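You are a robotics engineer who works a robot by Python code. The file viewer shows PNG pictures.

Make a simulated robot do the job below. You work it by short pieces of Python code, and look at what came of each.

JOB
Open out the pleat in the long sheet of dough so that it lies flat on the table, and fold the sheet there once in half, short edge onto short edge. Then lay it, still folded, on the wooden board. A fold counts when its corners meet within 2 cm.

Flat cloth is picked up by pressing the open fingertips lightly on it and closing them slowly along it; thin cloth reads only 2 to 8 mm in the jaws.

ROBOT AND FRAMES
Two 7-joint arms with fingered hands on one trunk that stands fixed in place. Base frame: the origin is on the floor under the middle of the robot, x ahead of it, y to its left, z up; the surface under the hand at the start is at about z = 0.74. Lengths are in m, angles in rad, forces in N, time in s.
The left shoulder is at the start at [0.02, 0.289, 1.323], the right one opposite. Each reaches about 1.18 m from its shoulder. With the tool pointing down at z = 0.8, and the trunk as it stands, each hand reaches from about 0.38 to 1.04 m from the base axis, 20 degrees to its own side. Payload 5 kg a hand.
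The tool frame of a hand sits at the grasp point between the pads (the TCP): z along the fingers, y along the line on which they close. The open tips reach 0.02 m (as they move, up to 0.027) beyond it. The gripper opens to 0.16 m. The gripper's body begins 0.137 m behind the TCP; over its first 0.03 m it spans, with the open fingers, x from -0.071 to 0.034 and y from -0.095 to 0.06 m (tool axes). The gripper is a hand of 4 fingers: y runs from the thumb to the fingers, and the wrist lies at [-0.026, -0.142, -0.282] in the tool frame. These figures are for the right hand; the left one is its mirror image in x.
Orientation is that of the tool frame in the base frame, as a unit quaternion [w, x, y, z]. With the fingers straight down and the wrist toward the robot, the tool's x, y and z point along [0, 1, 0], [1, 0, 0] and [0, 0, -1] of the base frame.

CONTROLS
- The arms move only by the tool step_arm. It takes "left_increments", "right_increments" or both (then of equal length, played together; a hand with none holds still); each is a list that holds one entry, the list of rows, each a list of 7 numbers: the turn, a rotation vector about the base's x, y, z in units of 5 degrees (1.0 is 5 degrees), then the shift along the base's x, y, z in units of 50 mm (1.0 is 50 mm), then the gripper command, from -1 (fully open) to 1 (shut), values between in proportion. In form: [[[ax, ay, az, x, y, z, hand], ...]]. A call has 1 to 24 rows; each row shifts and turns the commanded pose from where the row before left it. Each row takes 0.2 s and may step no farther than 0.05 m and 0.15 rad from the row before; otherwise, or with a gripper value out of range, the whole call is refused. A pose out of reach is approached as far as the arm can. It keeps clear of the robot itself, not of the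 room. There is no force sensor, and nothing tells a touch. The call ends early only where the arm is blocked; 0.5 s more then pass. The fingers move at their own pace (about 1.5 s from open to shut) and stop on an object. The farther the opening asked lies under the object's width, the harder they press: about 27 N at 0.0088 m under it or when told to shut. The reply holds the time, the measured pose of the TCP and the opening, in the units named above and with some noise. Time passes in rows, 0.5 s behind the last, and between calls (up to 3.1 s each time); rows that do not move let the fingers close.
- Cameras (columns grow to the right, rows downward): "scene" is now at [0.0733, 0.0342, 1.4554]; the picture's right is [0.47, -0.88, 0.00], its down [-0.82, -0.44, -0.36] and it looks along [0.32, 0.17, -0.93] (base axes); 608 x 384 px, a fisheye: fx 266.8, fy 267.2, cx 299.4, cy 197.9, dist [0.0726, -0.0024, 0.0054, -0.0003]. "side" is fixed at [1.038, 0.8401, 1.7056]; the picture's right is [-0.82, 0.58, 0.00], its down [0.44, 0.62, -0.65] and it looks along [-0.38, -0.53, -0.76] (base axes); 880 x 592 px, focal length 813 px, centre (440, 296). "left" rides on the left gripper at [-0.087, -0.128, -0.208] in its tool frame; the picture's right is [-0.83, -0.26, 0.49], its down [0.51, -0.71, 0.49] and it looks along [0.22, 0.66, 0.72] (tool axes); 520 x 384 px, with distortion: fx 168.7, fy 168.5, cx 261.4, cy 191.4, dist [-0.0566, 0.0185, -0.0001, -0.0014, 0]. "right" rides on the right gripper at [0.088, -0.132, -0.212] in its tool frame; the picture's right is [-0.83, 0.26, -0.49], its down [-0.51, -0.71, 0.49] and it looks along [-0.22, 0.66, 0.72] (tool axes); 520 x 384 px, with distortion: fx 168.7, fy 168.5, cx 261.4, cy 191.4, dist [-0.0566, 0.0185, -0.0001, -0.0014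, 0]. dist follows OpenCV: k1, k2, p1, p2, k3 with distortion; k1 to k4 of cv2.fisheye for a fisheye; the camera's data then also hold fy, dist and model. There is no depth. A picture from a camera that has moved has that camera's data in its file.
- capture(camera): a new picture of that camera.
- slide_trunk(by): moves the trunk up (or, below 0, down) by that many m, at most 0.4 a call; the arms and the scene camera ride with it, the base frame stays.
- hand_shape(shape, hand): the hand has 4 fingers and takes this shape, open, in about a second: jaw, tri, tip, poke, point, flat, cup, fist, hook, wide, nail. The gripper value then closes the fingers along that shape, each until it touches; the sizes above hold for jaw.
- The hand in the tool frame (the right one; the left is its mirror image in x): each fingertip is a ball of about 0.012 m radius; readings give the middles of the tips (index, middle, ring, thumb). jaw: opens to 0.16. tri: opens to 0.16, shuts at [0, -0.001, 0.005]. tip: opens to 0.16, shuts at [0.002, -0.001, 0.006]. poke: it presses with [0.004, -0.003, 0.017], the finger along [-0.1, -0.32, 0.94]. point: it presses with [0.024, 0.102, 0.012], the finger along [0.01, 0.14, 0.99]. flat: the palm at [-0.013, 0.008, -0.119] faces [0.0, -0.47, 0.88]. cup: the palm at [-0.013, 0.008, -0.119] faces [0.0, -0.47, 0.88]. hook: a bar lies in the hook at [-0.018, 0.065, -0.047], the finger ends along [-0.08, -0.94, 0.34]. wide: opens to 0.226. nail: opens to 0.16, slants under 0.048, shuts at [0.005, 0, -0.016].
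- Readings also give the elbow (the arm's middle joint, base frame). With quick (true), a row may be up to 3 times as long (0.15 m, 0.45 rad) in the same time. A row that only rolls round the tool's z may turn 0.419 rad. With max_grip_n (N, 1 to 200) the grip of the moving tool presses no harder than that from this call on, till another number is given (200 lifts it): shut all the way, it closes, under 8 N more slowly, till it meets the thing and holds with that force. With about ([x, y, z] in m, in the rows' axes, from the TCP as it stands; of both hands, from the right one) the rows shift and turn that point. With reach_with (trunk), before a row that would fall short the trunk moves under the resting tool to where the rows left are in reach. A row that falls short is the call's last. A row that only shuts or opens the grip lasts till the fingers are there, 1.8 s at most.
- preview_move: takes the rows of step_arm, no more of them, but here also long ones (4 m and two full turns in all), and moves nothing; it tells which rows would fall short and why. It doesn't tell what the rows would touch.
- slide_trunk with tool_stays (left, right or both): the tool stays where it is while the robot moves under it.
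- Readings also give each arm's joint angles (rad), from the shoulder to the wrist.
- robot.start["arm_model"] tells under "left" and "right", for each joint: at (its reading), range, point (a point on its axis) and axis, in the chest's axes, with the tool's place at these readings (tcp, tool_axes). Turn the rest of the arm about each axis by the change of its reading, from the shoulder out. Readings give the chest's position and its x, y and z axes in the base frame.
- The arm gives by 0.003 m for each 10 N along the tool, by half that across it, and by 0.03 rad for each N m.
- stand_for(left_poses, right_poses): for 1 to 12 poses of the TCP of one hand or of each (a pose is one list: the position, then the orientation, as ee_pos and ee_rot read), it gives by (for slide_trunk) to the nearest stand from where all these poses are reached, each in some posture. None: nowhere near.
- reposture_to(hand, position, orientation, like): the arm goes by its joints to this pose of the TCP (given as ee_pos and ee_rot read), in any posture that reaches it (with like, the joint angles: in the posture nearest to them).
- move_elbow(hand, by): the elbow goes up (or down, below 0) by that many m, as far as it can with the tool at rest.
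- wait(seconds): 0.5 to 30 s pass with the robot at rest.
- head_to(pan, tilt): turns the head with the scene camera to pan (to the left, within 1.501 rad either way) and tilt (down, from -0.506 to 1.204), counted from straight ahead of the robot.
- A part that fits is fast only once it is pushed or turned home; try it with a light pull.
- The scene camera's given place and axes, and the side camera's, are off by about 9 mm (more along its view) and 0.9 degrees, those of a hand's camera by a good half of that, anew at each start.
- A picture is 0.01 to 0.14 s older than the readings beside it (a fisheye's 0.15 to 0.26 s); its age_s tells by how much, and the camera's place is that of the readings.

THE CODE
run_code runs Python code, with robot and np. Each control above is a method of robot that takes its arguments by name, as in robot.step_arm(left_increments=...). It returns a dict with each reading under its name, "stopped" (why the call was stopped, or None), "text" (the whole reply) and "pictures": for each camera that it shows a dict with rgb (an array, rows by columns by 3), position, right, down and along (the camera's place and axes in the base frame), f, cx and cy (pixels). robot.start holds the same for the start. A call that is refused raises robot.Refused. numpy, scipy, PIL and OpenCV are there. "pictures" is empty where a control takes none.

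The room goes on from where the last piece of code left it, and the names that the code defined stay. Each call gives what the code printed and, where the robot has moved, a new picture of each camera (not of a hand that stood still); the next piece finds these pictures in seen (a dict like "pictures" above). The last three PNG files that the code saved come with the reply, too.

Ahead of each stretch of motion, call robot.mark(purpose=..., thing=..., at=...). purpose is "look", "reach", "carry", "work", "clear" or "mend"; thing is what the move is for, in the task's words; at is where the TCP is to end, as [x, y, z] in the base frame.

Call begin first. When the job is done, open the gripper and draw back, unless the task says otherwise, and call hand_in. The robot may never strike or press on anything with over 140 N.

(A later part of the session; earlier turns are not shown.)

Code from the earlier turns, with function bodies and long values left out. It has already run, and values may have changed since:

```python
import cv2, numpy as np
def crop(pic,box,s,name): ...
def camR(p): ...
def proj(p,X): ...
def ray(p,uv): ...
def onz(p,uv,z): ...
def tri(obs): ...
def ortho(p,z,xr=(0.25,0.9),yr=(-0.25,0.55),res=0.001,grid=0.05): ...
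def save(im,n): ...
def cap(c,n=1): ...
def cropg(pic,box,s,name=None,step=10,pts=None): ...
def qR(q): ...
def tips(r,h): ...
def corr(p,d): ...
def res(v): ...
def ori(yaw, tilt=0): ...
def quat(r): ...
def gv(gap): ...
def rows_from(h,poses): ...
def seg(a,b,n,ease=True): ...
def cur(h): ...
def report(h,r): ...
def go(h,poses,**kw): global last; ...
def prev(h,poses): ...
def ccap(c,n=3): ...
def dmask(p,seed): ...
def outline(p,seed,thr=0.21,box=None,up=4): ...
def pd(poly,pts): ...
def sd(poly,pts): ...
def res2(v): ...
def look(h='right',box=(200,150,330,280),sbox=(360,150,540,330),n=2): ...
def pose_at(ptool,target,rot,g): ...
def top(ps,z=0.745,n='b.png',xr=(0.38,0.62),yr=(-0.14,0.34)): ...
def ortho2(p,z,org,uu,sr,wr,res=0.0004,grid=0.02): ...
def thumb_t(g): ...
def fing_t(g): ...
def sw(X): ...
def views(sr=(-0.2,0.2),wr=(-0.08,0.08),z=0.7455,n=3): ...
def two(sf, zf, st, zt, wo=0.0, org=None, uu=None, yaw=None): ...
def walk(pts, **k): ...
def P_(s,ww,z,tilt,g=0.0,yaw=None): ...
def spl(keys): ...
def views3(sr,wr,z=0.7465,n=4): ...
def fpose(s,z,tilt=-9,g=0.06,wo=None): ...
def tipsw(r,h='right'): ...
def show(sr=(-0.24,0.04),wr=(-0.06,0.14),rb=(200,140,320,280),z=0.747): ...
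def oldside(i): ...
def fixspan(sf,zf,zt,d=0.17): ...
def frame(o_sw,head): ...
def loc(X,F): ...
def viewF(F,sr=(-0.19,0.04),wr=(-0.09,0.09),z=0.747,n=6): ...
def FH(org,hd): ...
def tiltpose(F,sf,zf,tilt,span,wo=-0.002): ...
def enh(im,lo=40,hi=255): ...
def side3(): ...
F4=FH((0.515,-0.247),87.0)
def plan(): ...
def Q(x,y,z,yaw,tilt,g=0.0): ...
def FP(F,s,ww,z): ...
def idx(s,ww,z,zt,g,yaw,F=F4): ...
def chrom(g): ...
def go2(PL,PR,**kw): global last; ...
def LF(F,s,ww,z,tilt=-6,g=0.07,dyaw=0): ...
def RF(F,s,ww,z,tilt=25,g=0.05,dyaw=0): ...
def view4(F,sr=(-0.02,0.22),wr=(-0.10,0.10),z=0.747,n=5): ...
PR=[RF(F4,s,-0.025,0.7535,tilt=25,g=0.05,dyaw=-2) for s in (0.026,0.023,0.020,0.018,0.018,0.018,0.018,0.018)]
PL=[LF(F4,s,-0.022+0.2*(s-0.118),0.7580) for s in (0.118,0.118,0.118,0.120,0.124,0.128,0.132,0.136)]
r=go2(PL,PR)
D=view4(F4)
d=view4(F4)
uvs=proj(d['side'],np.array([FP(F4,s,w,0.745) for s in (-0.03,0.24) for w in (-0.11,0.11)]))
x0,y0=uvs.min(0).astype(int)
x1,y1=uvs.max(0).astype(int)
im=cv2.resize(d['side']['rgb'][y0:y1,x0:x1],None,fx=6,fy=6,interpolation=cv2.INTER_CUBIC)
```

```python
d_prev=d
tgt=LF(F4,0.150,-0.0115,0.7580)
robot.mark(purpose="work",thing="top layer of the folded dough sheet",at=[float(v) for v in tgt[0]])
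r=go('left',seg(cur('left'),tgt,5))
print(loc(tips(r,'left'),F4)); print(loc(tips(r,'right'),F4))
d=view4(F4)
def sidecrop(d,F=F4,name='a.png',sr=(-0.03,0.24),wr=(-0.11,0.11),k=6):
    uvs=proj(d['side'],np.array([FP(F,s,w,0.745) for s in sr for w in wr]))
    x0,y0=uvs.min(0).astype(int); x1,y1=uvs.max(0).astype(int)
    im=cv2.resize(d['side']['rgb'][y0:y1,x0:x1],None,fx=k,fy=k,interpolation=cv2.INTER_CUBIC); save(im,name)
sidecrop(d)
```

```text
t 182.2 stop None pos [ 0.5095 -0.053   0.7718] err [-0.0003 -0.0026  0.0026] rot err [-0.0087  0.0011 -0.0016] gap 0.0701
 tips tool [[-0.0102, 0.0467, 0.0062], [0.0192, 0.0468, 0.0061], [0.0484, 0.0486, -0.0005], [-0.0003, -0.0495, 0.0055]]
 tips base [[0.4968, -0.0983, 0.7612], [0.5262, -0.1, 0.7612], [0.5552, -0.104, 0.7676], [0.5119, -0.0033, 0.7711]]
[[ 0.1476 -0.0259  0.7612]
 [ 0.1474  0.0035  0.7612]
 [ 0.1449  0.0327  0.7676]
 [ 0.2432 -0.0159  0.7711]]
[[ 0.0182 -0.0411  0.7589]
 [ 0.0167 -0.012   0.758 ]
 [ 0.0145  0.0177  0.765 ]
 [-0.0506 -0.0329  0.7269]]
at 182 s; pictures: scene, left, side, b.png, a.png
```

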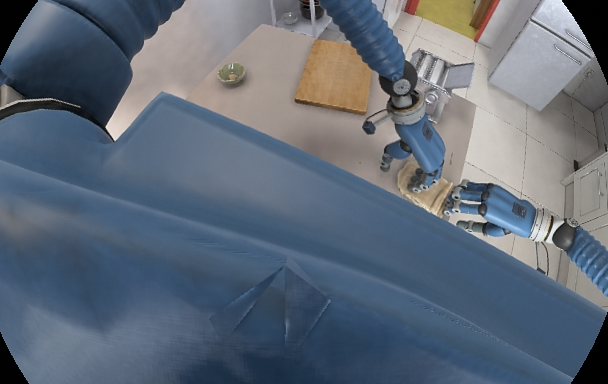

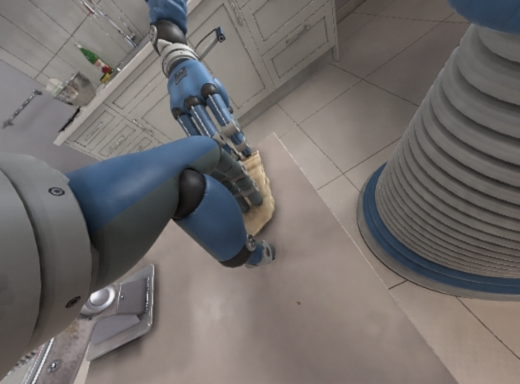

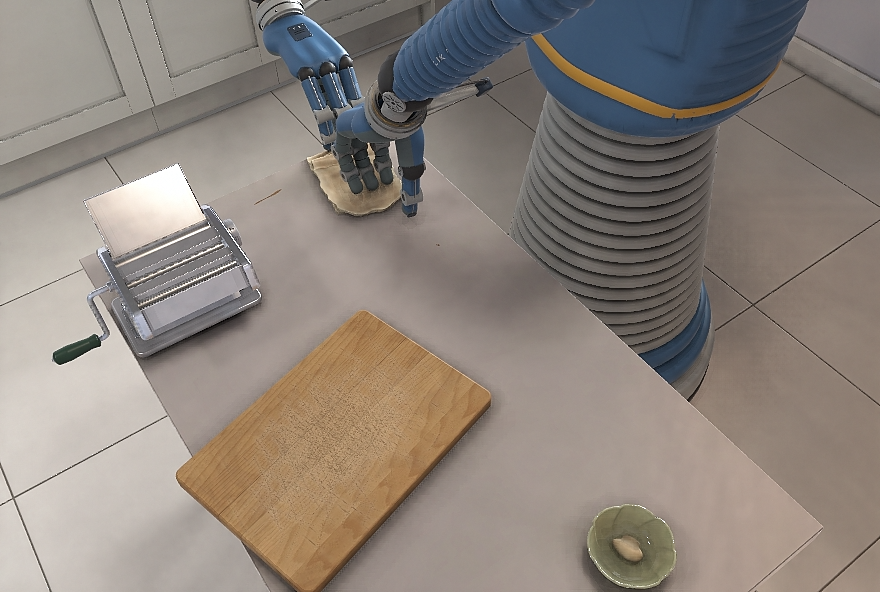

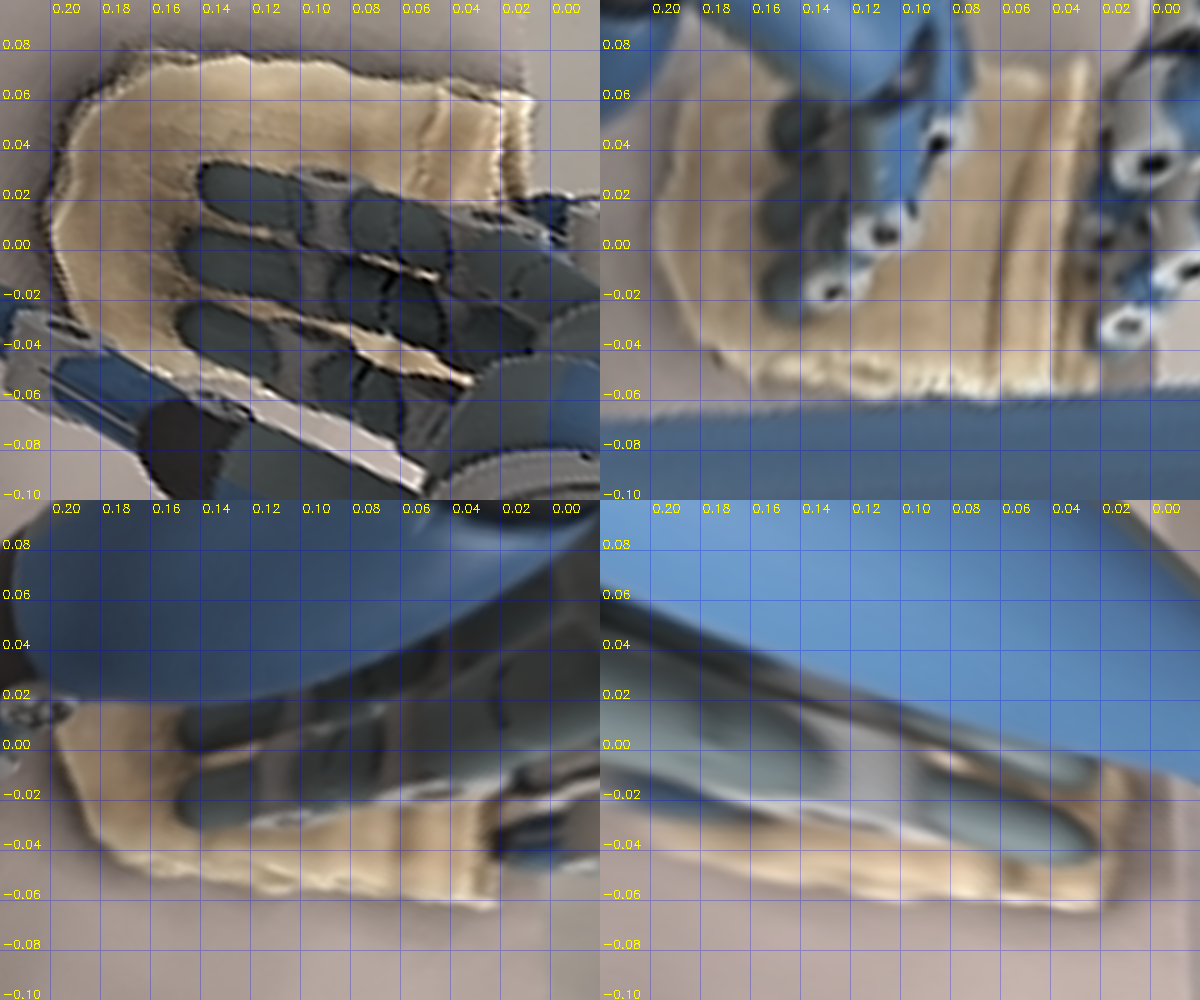

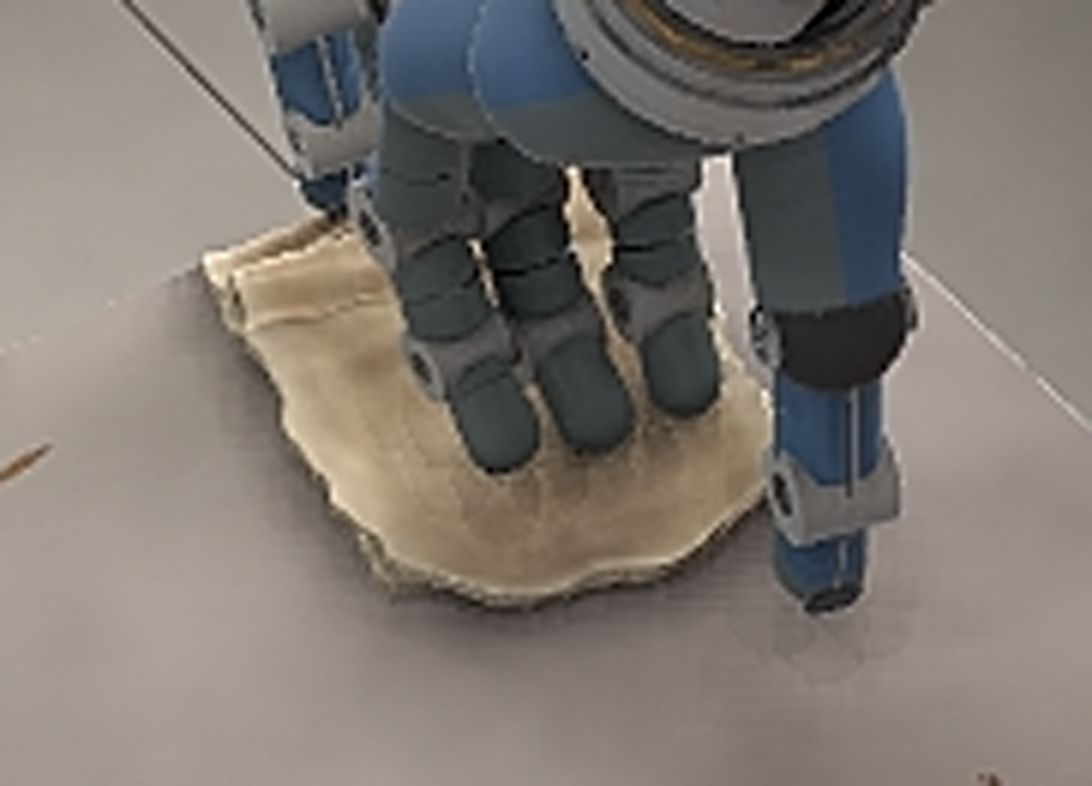

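```python
def big(d,c,F,sr,wr,z,res=0.0002): return ortho2(d[c],z,F['org'],F['uu'],sr=sr,wr=wr,res=res,grid=0.01)
d={c:ccap(c,10) for c in ('side','scene','left')}
sr=(0.11,0.22); wr=(-0.07,0.09)
save(np.hstack([big(d_prev,'side',F4,sr,wr,0.747),big(d,'side',F4,sr,wr,0.747)]),'a.png')
save(np.hstack([big(d_prev,'scene',F4,sr,wr,0.747),big(d,'scene',F4,sr,wr,0.747)]),'b.png')
save(np.hstack([big(d_prev,'left',F4,sr,wr,0.747),big(d,'left',F4,sr,wr,0.747)]),'c.png')
```

```text
at 182 s; pictures: a.png, b.png, c.png
```

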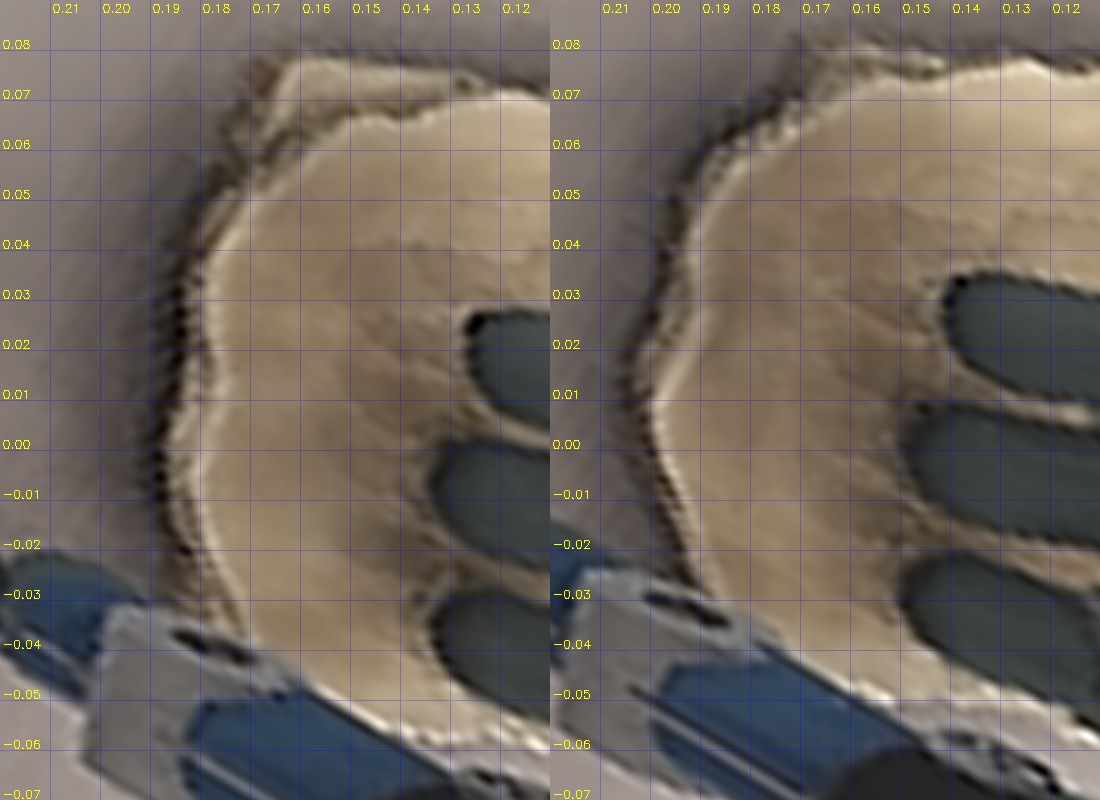

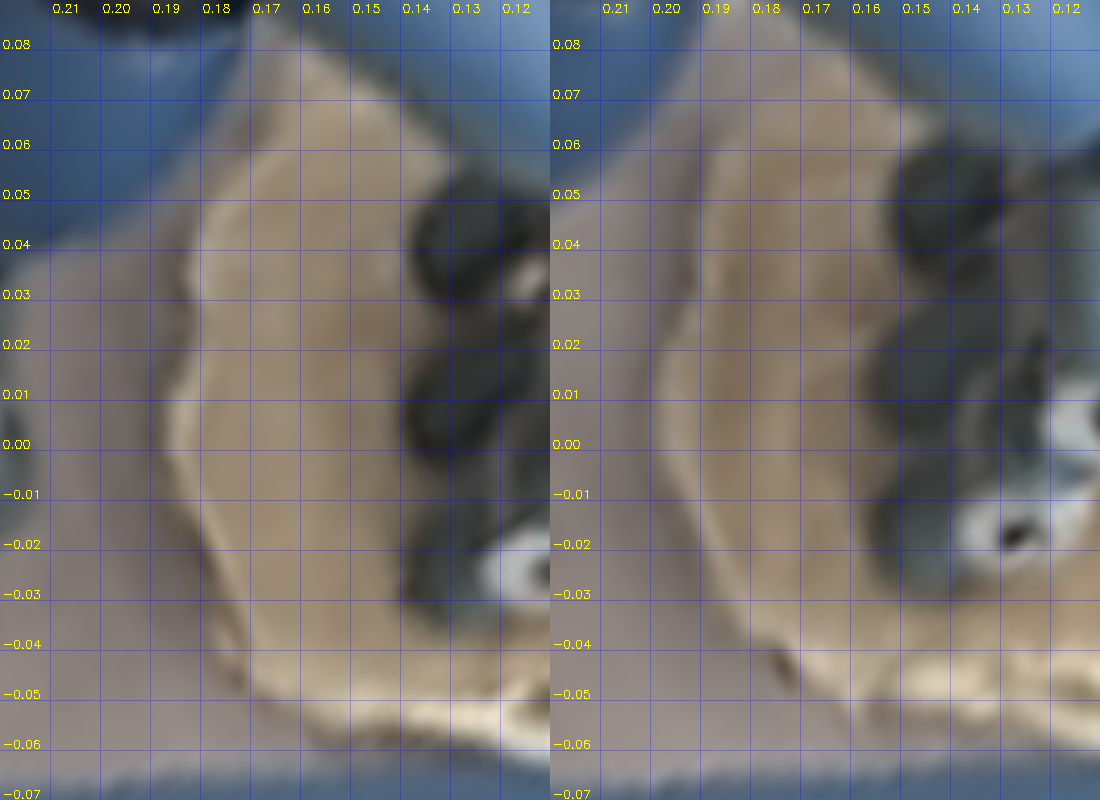

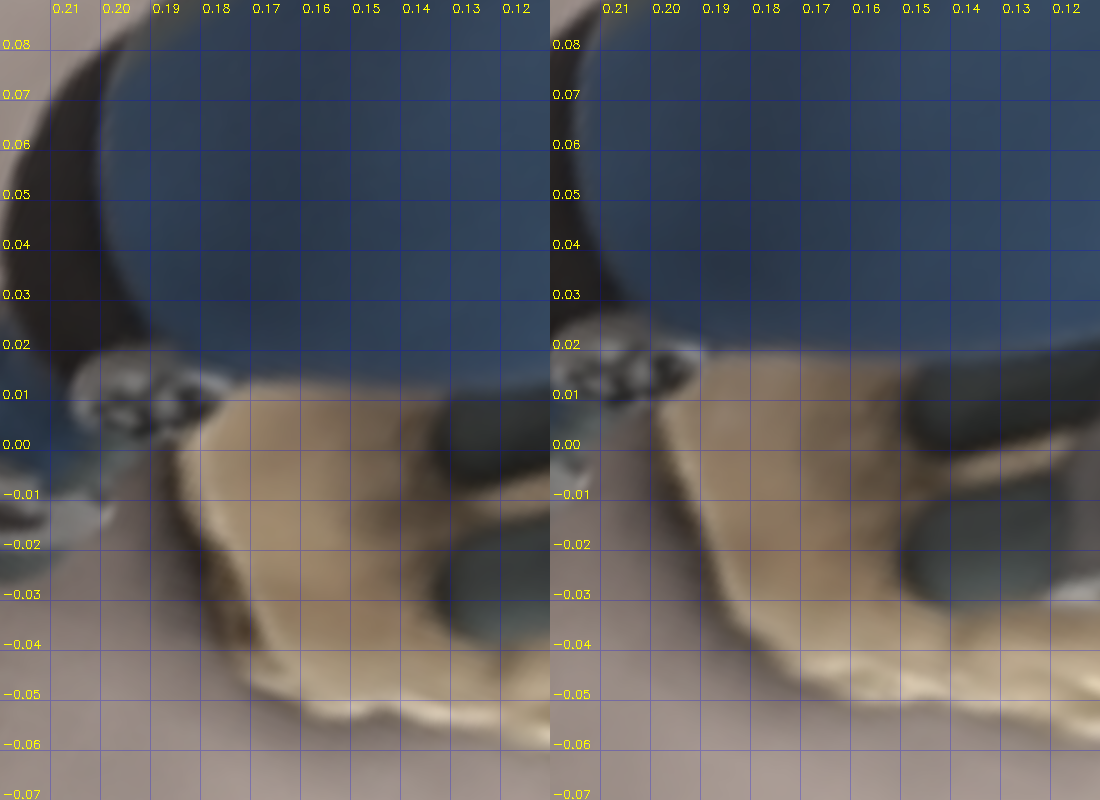

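```python
tl=LF(F4,0.165,-0.0115,0.83); tr=RF(F4,0.020,-0.025,0.795,tilt=25,g=0.05,dyaw=-2)
l1=LF(F4,0.148,-0.0115,0.770); r1=RF(F4,0.018,-0.025,0.7545,tilt=25,g=0.05,dyaw=-2)
PL=seg(cur('left'),l1,2,ease=False)+seg(l1,tl,4)
PR=seg(cur('right'),r1,2,ease=False)+seg(r1,tr,4)
robot.mark(purpose="clear",thing="folded dough sheet",at=[float(v) for v in tr[0]])
r=go2(PL,PR)
d=view4(F4,n=8); sidecrop(d)
save(cv2.resize(d['right']['rgb'],None,fx=2.4,fy=2.4,interpolation=cv2.INTER_CUBIC),'c.png')
```

```text
t 184.8 stop None pos [ 0.5091 -0.0365  0.8454] err [-0.0015 -0.0011  0.0042] rot err [ 0.0014 -0.0014  0.0022] gap 0.07
 tips tool [[-0.0102, 0.0467, 0.0062], [0.0191, 0.0478, 0.0065], [0.0484, 0.0486, -0.0005], [-0.0003, -0.0495, 0.0055]]
 tips base [[0.4966, -0.0817, 0.8343], [0.5258, -0.0842, 0.8339], [0.555, -0.0872, 0.8408], [0.5113, 0.0133, 0.8452]]
t 184.8 stop None pos [ 0.483  -0.2631  0.7879] err [-0.0009 -0.0017  0.0028] rot err [0.0036 0.0004 0.0013] gap 0.048
 tips tool [[0.0095, 0.0374, 0.0067], [-0.0189, 0.0361, 0.0065], [-0.0486, 0.0381, -0.0003], [-0.0001, -0.0386, 0.0049]]
 tips base [[0.4767, -0.2257, 0.7978], [0.5049, -0.2294, 0.7974], [0.5344, -0.2331, 0.8044], [0.4803, -0.2958, 0.767]]
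at 185 s; pictures: scene, right, left, side, b.png, a.png, c.png
```

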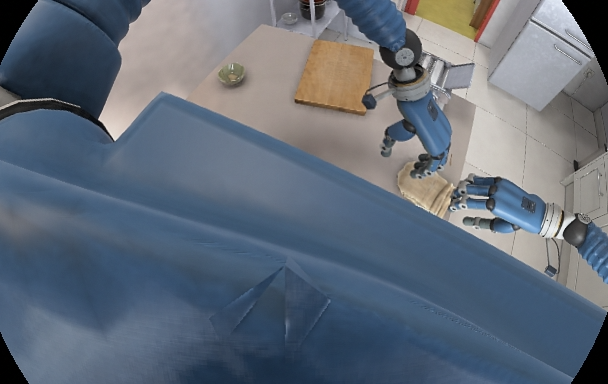

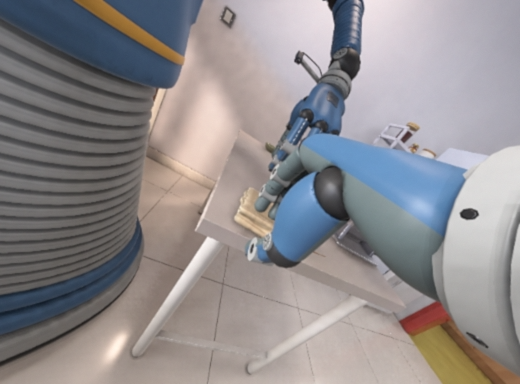

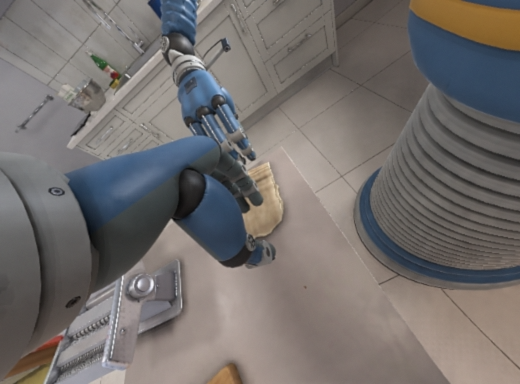

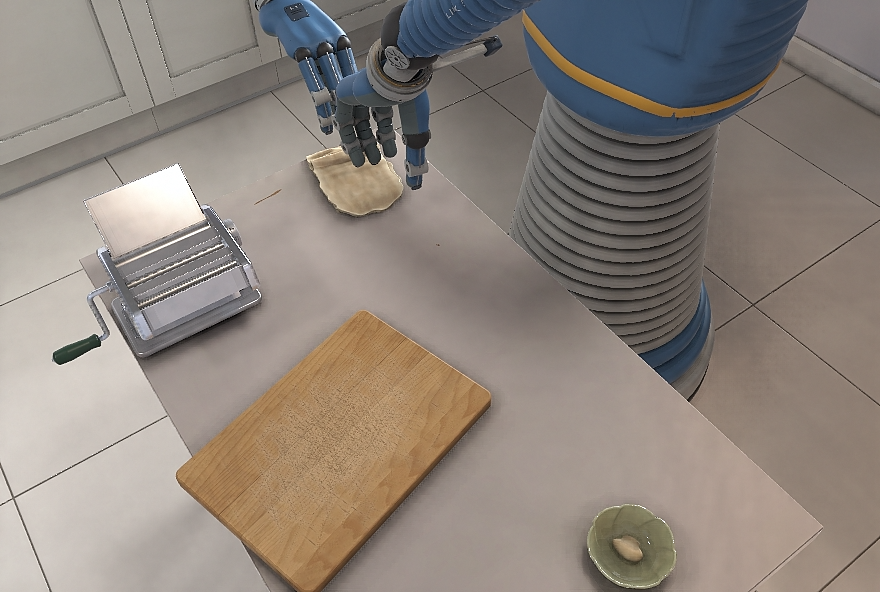

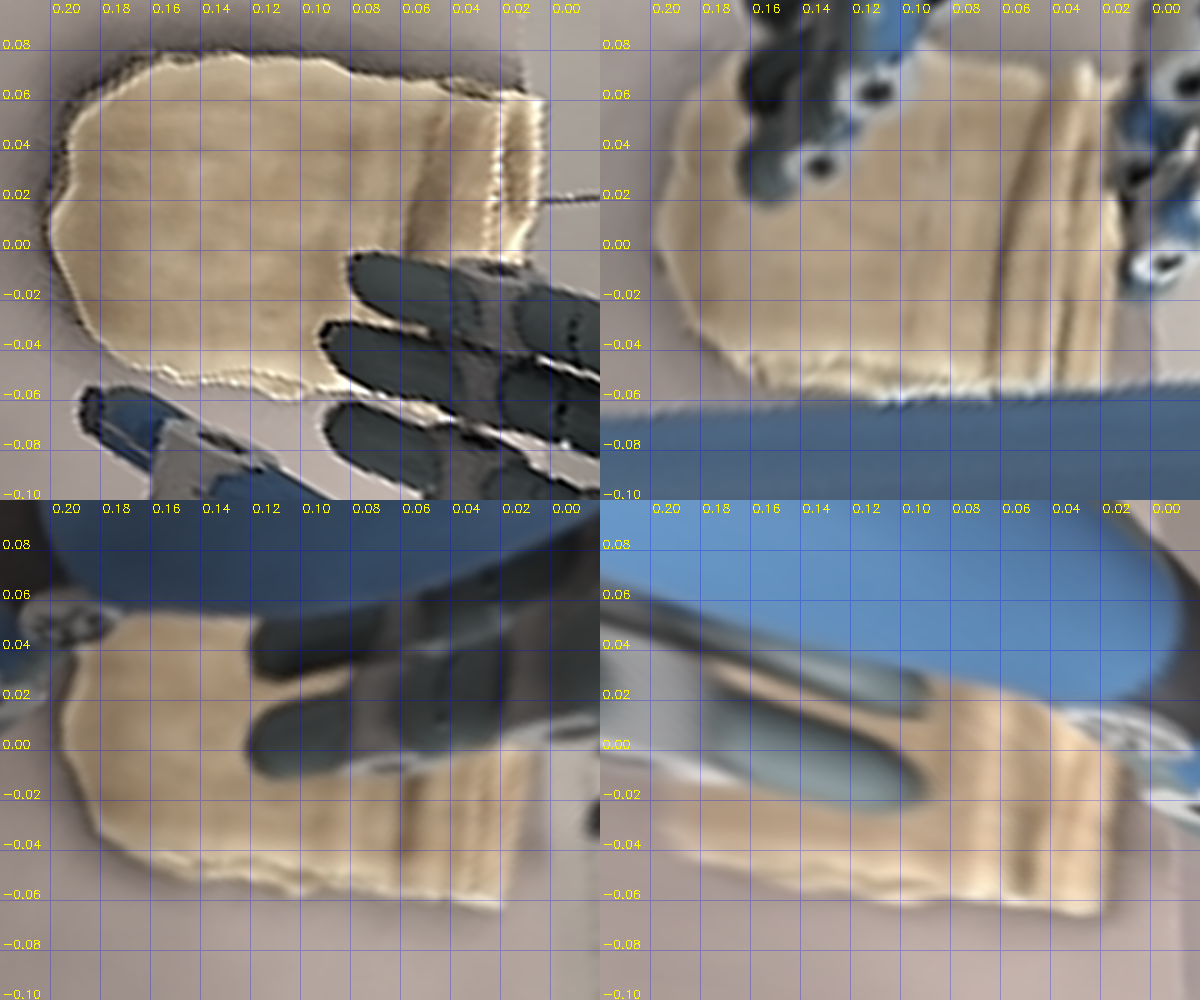

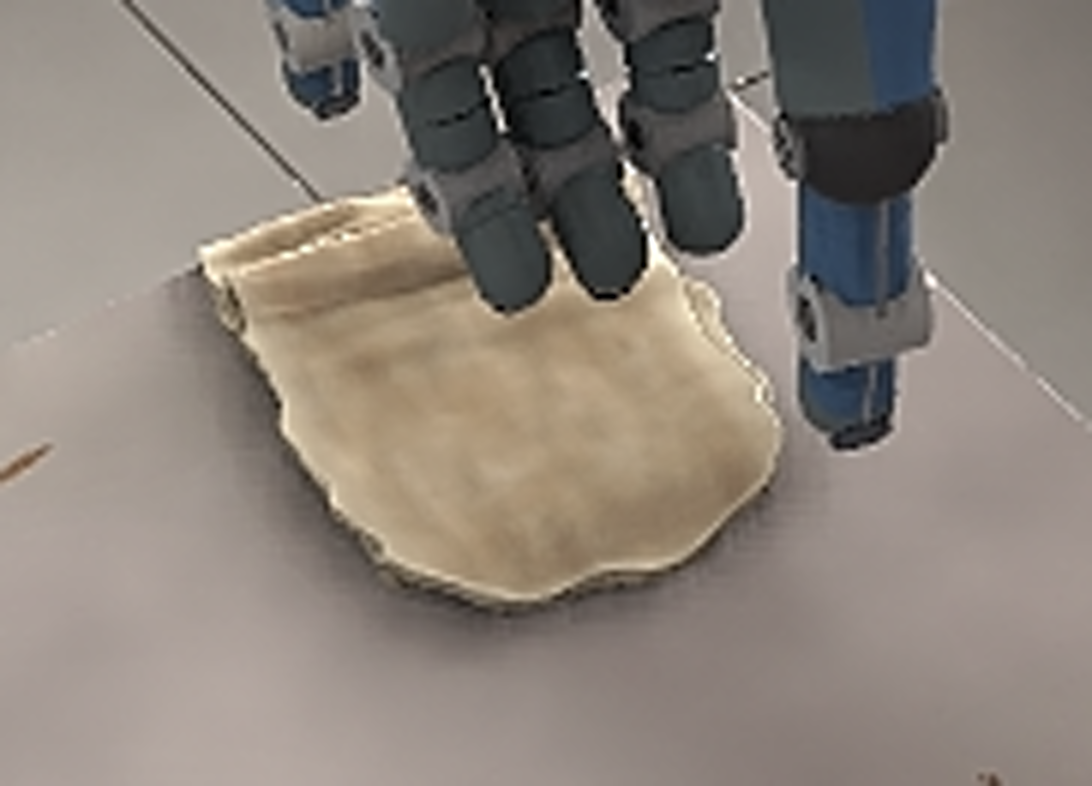

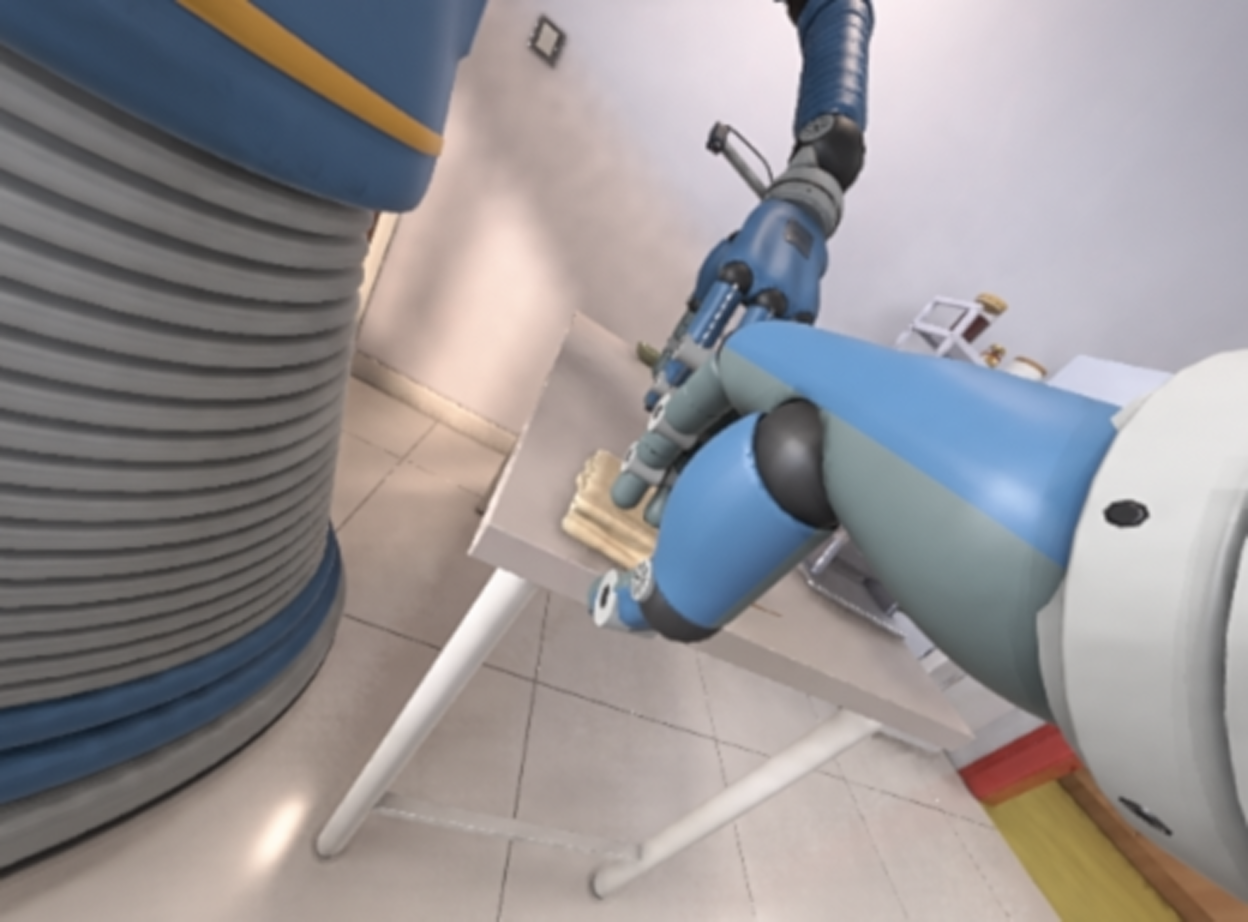

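```python
d_press=d if False else None
d5={c:ccap(c,16) for c in ('side','scene','left','right')}
sr=(0.11,0.22); wr=(-0.07,0.09)
save(np.hstack([big(d5,'side',F4,sr,wr,0.745),big(d5,'left',F4,sr,wr,0.745),big(d5,'scene',F4,sr,wr,0.745)]),'a.png')
sr=(-0.01,0.10)
save(np.hstack([big(d5,'side',F4,sr,wr,0.745),big(d5,'left',F4,sr,wr,0.745),big(d5,'scene',F4,sr,wr,0.745)]),'b.png')
def crop3(p,X,half,k):
    u,v=proj(p,np.atleast_2d(X))[0]; u=int(u); v=int(v)
    return cv2.resize(p['rgb'][v-half:v+half,u-half:u+half],None,fx=k,fy=k,interpolation=cv2.INTER_CUBIC)
save(np.hstack([crop3(d5['side'],FP(F4,0.04,0.065,0.75),25,10),crop3(d5['side'],FP(F4,0.16,0.07,0.75),25,10),crop3(d5['right'],FP(F4,0.05,-0.05,0.75),25,10)]),'c.png')
```

```text
at 185 s; pictures: a.png, b.png, c.png
```

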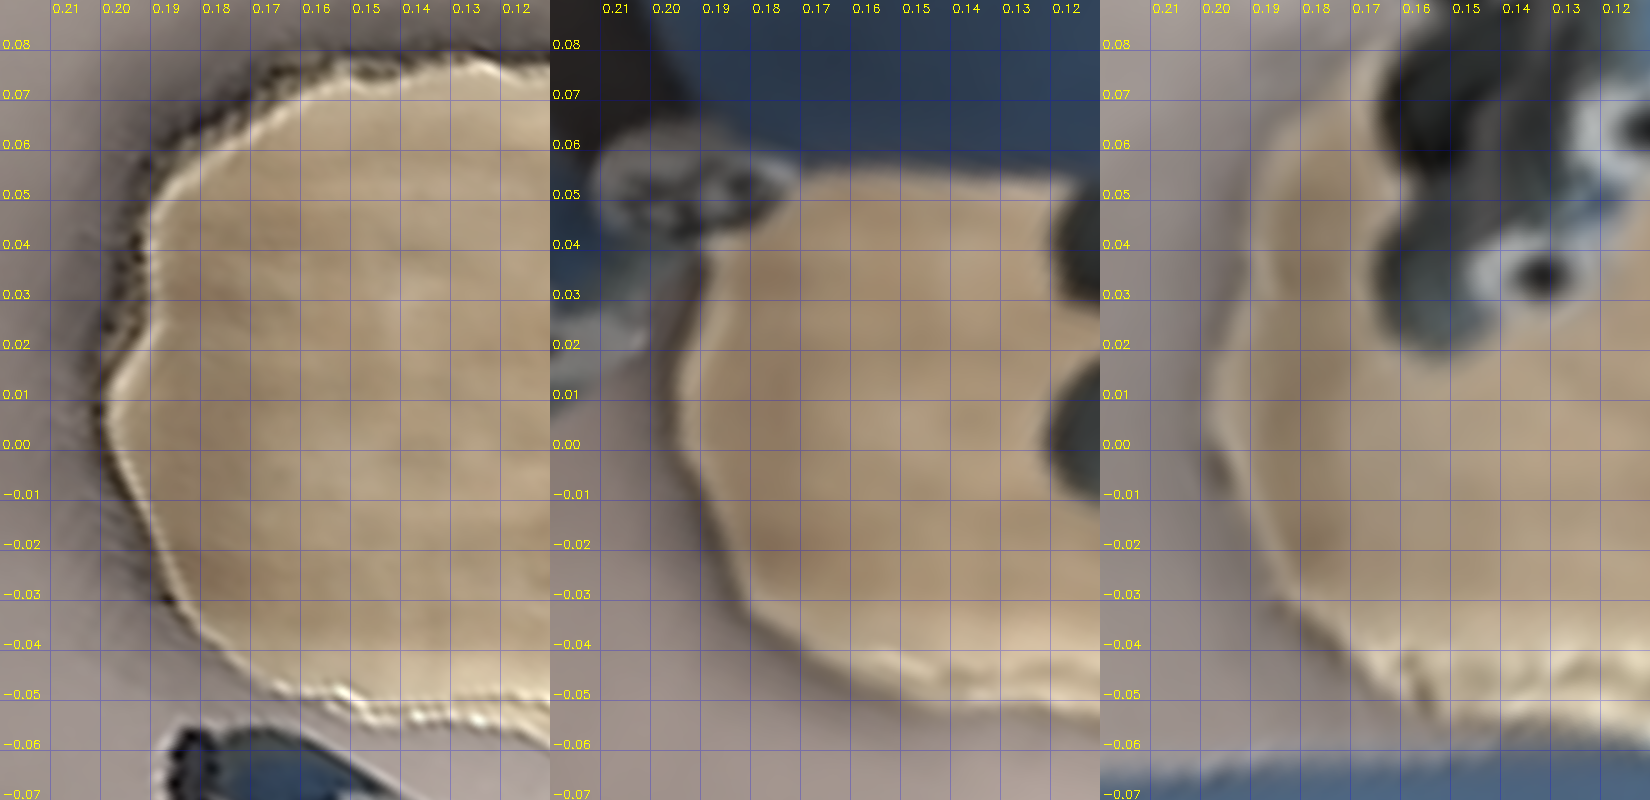

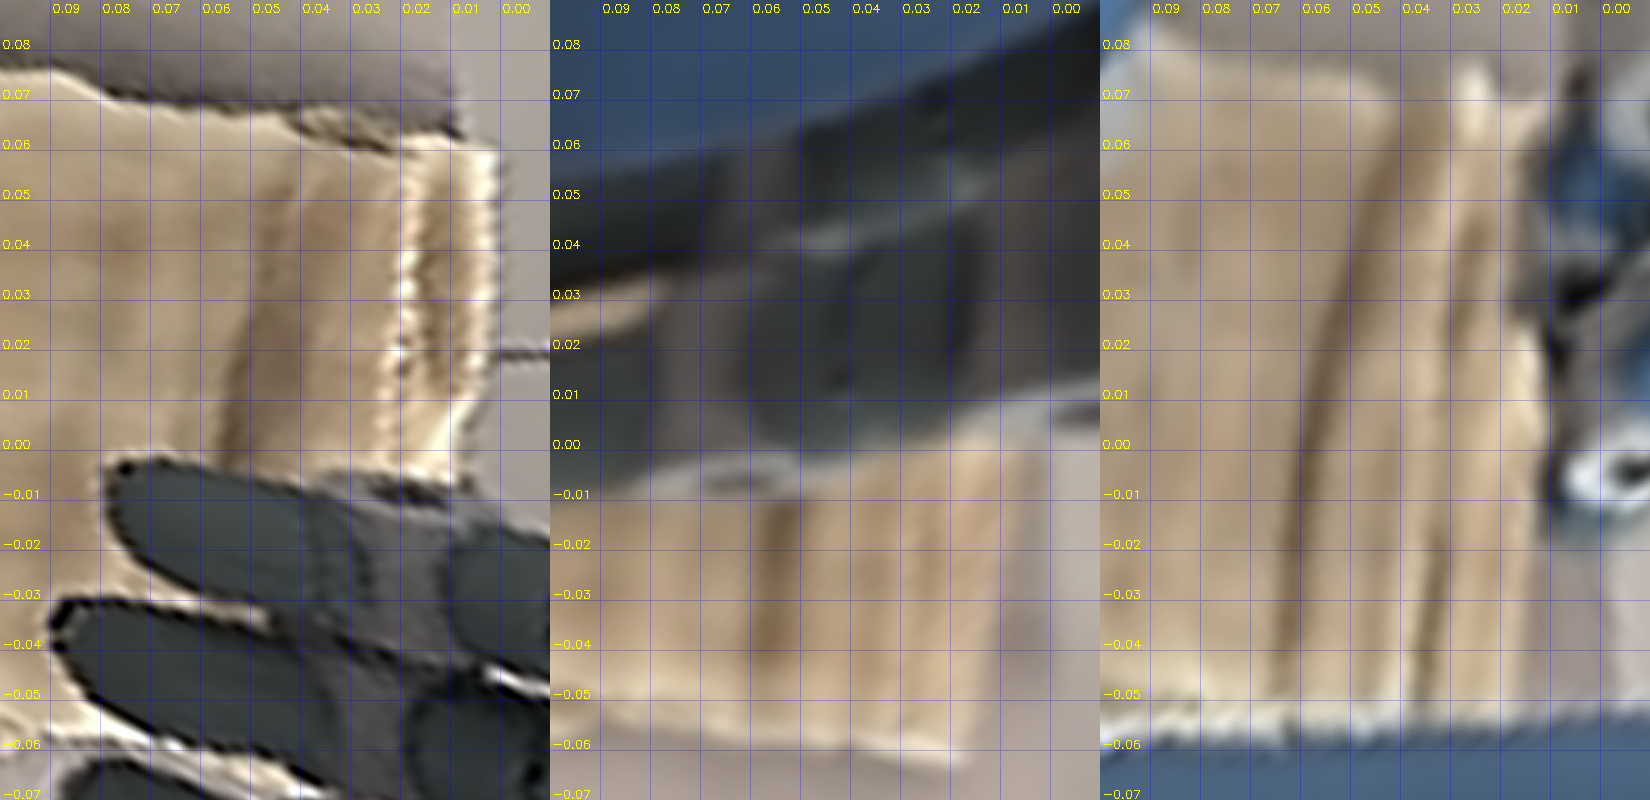

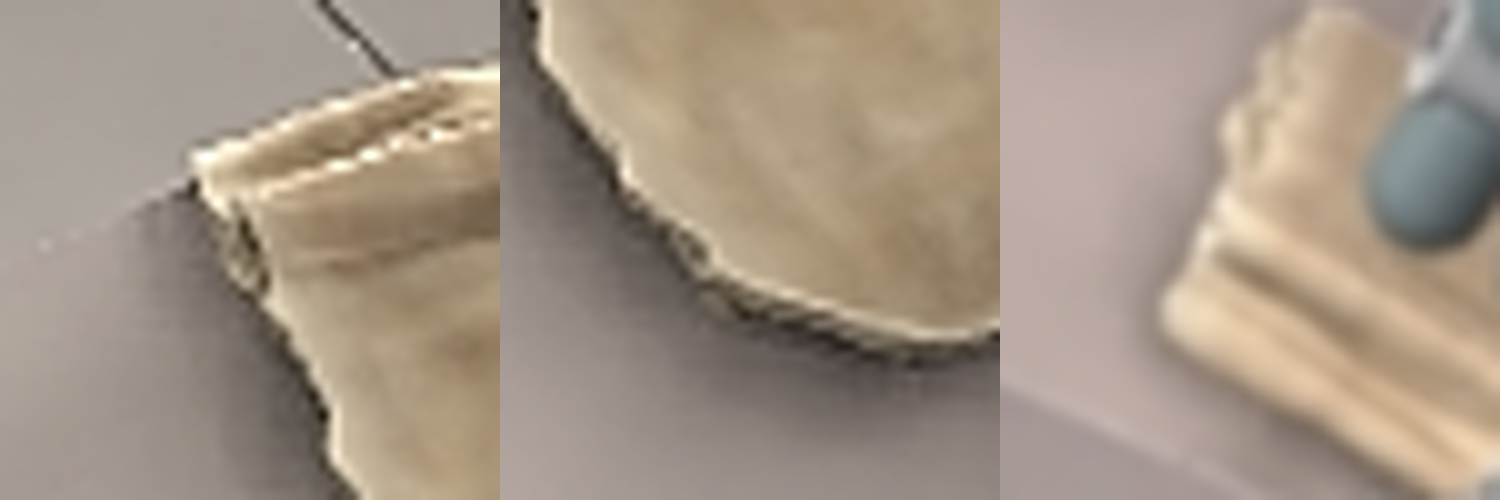

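```python
F5=FH((0.516,-0.247),83.0); FB=FH((0.826,0.291),15.0)
def QB(s,w,z,tilt,yaw=15,g=0.0): return (FP(FB,s,w,z),ori(yaw,tilt),g)
for sh,tl,ww in ((0.04,50,0.0),(0.06,50,0.0),(0.04,35,0.0),(0.04,60,0.0)):
    P=[two(0.012,0.756,-0.0165,0.728,**F5),Q(0.525,-0.19,0.93,83,36),Q(0.56,0.05,0.96,55,42),Q(0.70,0.24,0.96,25,48),QB(sh,ww,0.95,tl),QB(sh,ww,0.915,tl),QB(sh-0.07,ww,0.85,(tl+26)/2),QB(sh-0.15,ww,0.783,26),QB(sh-0.19,ww,0.88,26)]
    print(sh,tl); prev('right',P)
prev('left',[Q(0.54,0.15,0.95,-70,0,0.07),Q(0.58,0.56,0.98,-20,0,0.07)])
```

```text
0.04 50
right hand would fall short: row 3, 4, 5, 6, 7, 8, 9 (row 3: the arm would meet the other arm; short by 0.011 m and 0.017 rad; the last pose is in reach with the trunk moved by -0.05 m; with reach_with the robot looks for a place from which the rows are in reach)
right fingertips at the last pose, as now bent (base frame): [[0.712, 0.268, 0.892], [0.719, 0.24, 0.893], [0.725, 0.212, 0.899], [0.648, 0.24, 0.86]]
0.06 50
right hand would fall short: row 3, 4, 5, 6, 7, 8, 9 (row 3: the arm would meet the other arm; short by 0.011 m and 0.017 rad; the last pose is in reach with the trunk moved by 0.2 m; with reach_with the robot looks for a place from which the rows are in reach)
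right fingertips at the last pose, as now bent (base frame): [[0.731, 0.273, 0.892], [0.739, 0.245, 0.893], [0.744, 0.217, 0.899], [0.667, 0.246, 0.86]]
0.04 35
right hand would fall short: row 3, 4, 5, 6, 7, 8, 9 (row 3: the arm would meet the other arm; short by 0.011 m and 0.017 rad; the last pose is in reach with the trunk moved by -0.05 m; with reach_with the robot looks for a place from which the rows are in reach)
right fingertips at the last pose, as now bent (base frame): [[0.712, 0.268, 0.892], [0.719, 0.24, 0.893], [0.725, 0.212, 0.899], [0.648, 0.24, 0.86]]
0.04 60
right hand would fall short: row 3, 4, 5, 6, 7, 8, 9 (row 3: the arm would meet the other arm; short by 0.011 m and 0.017 rad; the last pose is in reach with the trunk moved by -0.05 m; with reach_with the robot looks for a place from which the rows are in reach)
right fingertips at the last pose, as now bent (base frame): [[0.712, 0.268, 0.892], [0.719, 0.24, 0.893], [0.725, 0.212, 0.899], [0.648, 0.24, 0.86]]
every row is in reach
left fingertips at the last pose, as now bent (base frame): [[0.62, 0.534, 0.976], [0.631, 0.561, 0.976], [0.641, 0.588, 0.982], [0.533, 0.576, 0.977]]
at 185 s; pictures: scene, side
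```

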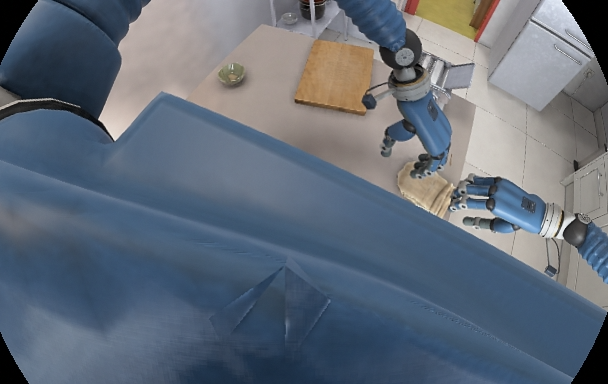

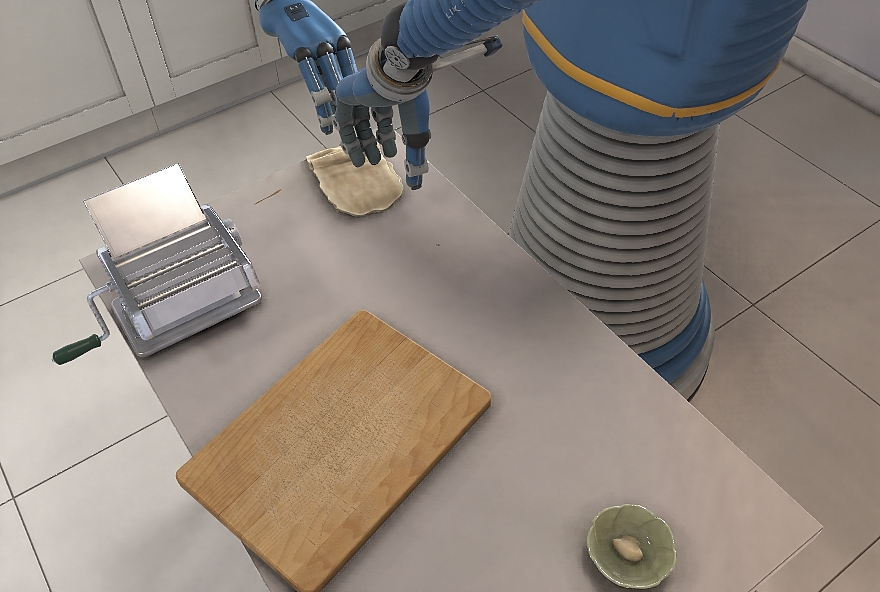

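```python
a=cur('left'); 
yl=spl([[0,*a[0],-93,-6],[5,0.52,0.06,0.93,-82,-3],[11,0.55,0.33,0.985,-45,0],[17,0.583,0.575,0.98,-10,0]])
PL=[Q(*k,0.07) for k in yl]
K0=(0.072,0.779,-0.028,0.737)
hv=two(*K0,wo=-0.001,**F5)
PR=seg(cur('right'),hv,8)
rows=np.array(rows_from('left',PL)); print(np.linalg.norm(rows[:,3:6],axis=1).max()*0.05,np.linalg.norm(rows[:,:3],axis=1).max()*np.radians(5))
robot.mark(purpose="reach",thing="fold of the dough sheet",at=[float(v) for v in hv[0]])
r=go2(PL,PR)
print(loc(tips(r,'right'),F5))
for sh,tl,ww in ((0.04,50,0.0),(0.07,50,0.0),(0.04,35,0.0),(0.04,60,0.0)):
    P=[two(0.012,0.756,-0.0165,0.728,**F5),Q(0.525,-0.19,0.93,83,36),Q(0.56,0.05,0.96,55,42),Q(0.70,0.24,0.96,25,48),QB(sh,ww,0.95,tl),QB(sh,ww,0.915,tl),QB(sh-0.07,ww,0.85,(tl+26)/2),QB(sh-0.15,ww,0.783,26),QB(sh-0.19,ww,0.88,26)]
    print(sh,tl); prev('right',P)
d6=viewF(F5,sr=(-0.02,0.22),wr=(-0.09,0.09),n=8); sidecrop({'side':d6[0]})
```

```text
0.05215333553546685 0.12425822512000083
Traceback (most recent call last):
  File "code100", line 9, in <module>
    r=go2(PL,PR)
  File "code89", line 4, in go2
    r=robot.step_arm(left_increments=[rows_from('left',PL)],right_increments=[rows_from('right',PR)],**kw); last=r
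Refused: row 9 steps farther than a row can; nothing moved
at 185 s; pictures: scene, side
```

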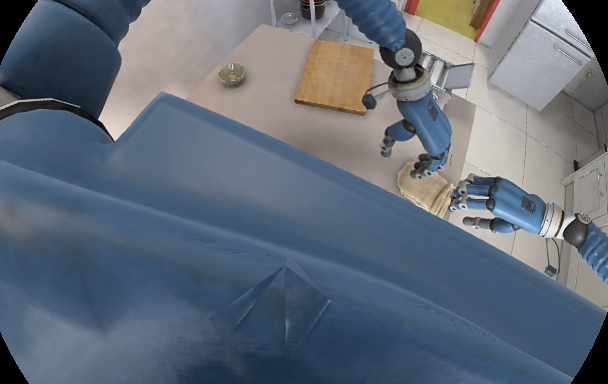

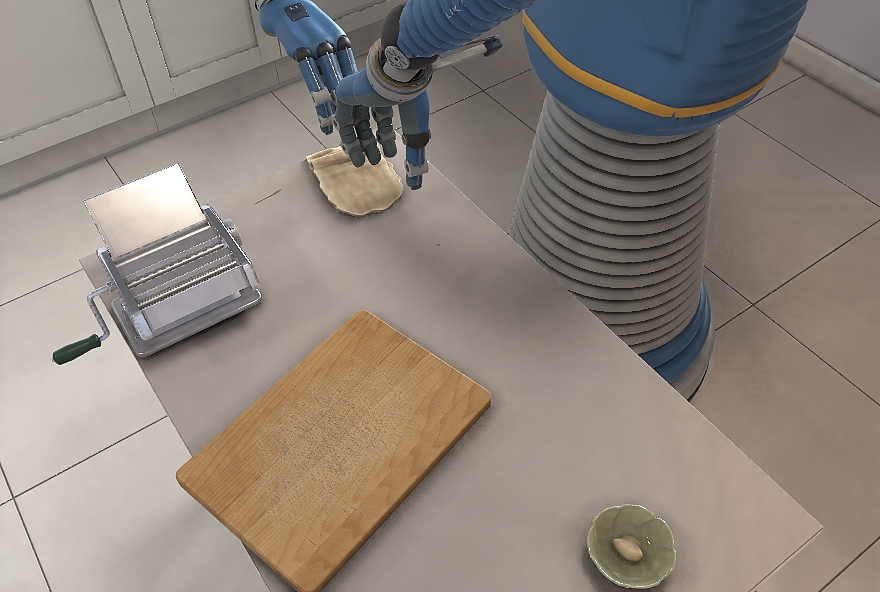

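```python
a=cur('left')
yl=spl([[0,*a[0],-93,-6],[5,0.52,0.06,0.93,-82,-3],[12,0.55,0.33,0.985,-45,0],[19,0.583,0.575,0.98,-10,0]])
PL=[Q(*k,0.07) for k in yl]
PR=seg(cur('right'),hv,12)
rows=np.array(rows_from('left',PL)); print(np.linalg.norm(rows[:,3:6],axis=1).max()*0.05,np.linalg.norm(rows[:,:3],axis=1).max()*np.radians(5))
robot.mark(purpose="reach",thing="fold of the dough sheet",at=[float(v) for v in hv[0]])
r=go2(PL,PR)
print(loc(tips(r,'right'),F5))
for sh,tl,ww in ((0.04,50,0.0),(0.07,50,0.0),(0.04,35,0.0),(0.04,60,0.0)):
    P=[two(0.012,0.756,-0.0165,0.728,**F5),Q(0.525,-0.19,0.93,83,36),Q(0.56,0.05,0.96,55,42),Q(0.70,0.24,0.96,25,48),QB(sh,ww,0.95,tl),QB(sh,ww,0.915,tl),QB(sh-0.07,ww,0.85,(tl+26)/2),QB(sh-0.15,ww,0.783,26),QB(sh-0.19,ww,0.88,26)]
    print(sh,tl); prev('right',P)
d6=viewF(F5,sr=(-0.02,0.22),wr=(-0.09,0.09),n=8); sidecrop({'side':d6[0]})
```

```text
0.043910250169317634 0.10542781847112885
t 190.1 stop None pos [0.583  0.5754 0.9815] err [0.     0.0004 0.0015] rot err [ 0.0026 -0.0031  0.0004] gap 0.07
 tips tool [[-0.0102, 0.0467, 0.0062], [0.0191, 0.0478, 0.0065], [0.0484, 0.0486, -0.0005], [-0.0003, -0.0495, 0.0055]]
 tips base [[0.6272, 0.5573, 0.9754], [0.6334, 0.5859, 0.9752], [0.6392, 0.6146, 0.9823], [0.5342, 0.5837, 0.9759]]
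t 190.1 stop None pos [ 0.514  -0.2316  0.7655] err [-0.0015 -0.0054  0.002 ] rot err [ 0.0032  0.0008 -0.0003] gap 0.0811
 tips tool [[0.011, 0.0533, 0.0057], [-0.0199, 0.0532, 0.0057], [-0.048, 0.0533, -0.0001], [-0.0014, -0.0549, 0.0048]]
 tips base [[0.5093, -0.1795, 0.7817], [0.54, -0.1834, 0.7816], [0.5676, -0.1891, 0.787], [0.5095, -0.2797, 0.739]]
[[ 0.0661 -0.0148  0.7817]
 [ 0.066   0.0161  0.7816]
 [ 0.0638  0.0442  0.787 ]
 [-0.0333 -0.0025  0.739 ]]
0.04 50
every row is in reach
right fingertips at the last pose, as now bent (base frame): [[0.725, 0.273, 0.9], [0.733, 0.243, 0.9], [0.739, 0.215, 0.906], [0.634, 0.236, 0.853]]
0.07 50
every row is in reach
right fingertips at the last pose, as now bent (base frame): [[0.754, 0.28, 0.9], [0.762, 0.25, 0.9], [0.768, 0.223, 0.906], [0.663, 0.243, 0.853]]
0.04 35
every row is in reach
right fingertips at the last pose, as now bent (base frame): [[0.725, 0.273, 0.9], [0.733, 0.243, 0.9], [0.739, 0.215, 0.906], [0.634, 0.236, 0.853]]
0.04 60
every row is in reach
right fingertips at the last pose, as now bent (base frame): [[0.725, 0.273, 0.9], [0.733, 0.243, 0.9], [0.739, 0.215, 0.906], [0.634, 0.236, 0.853]]
at 190 s; pictures: scene, right, left, side, b.png, a.png
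```

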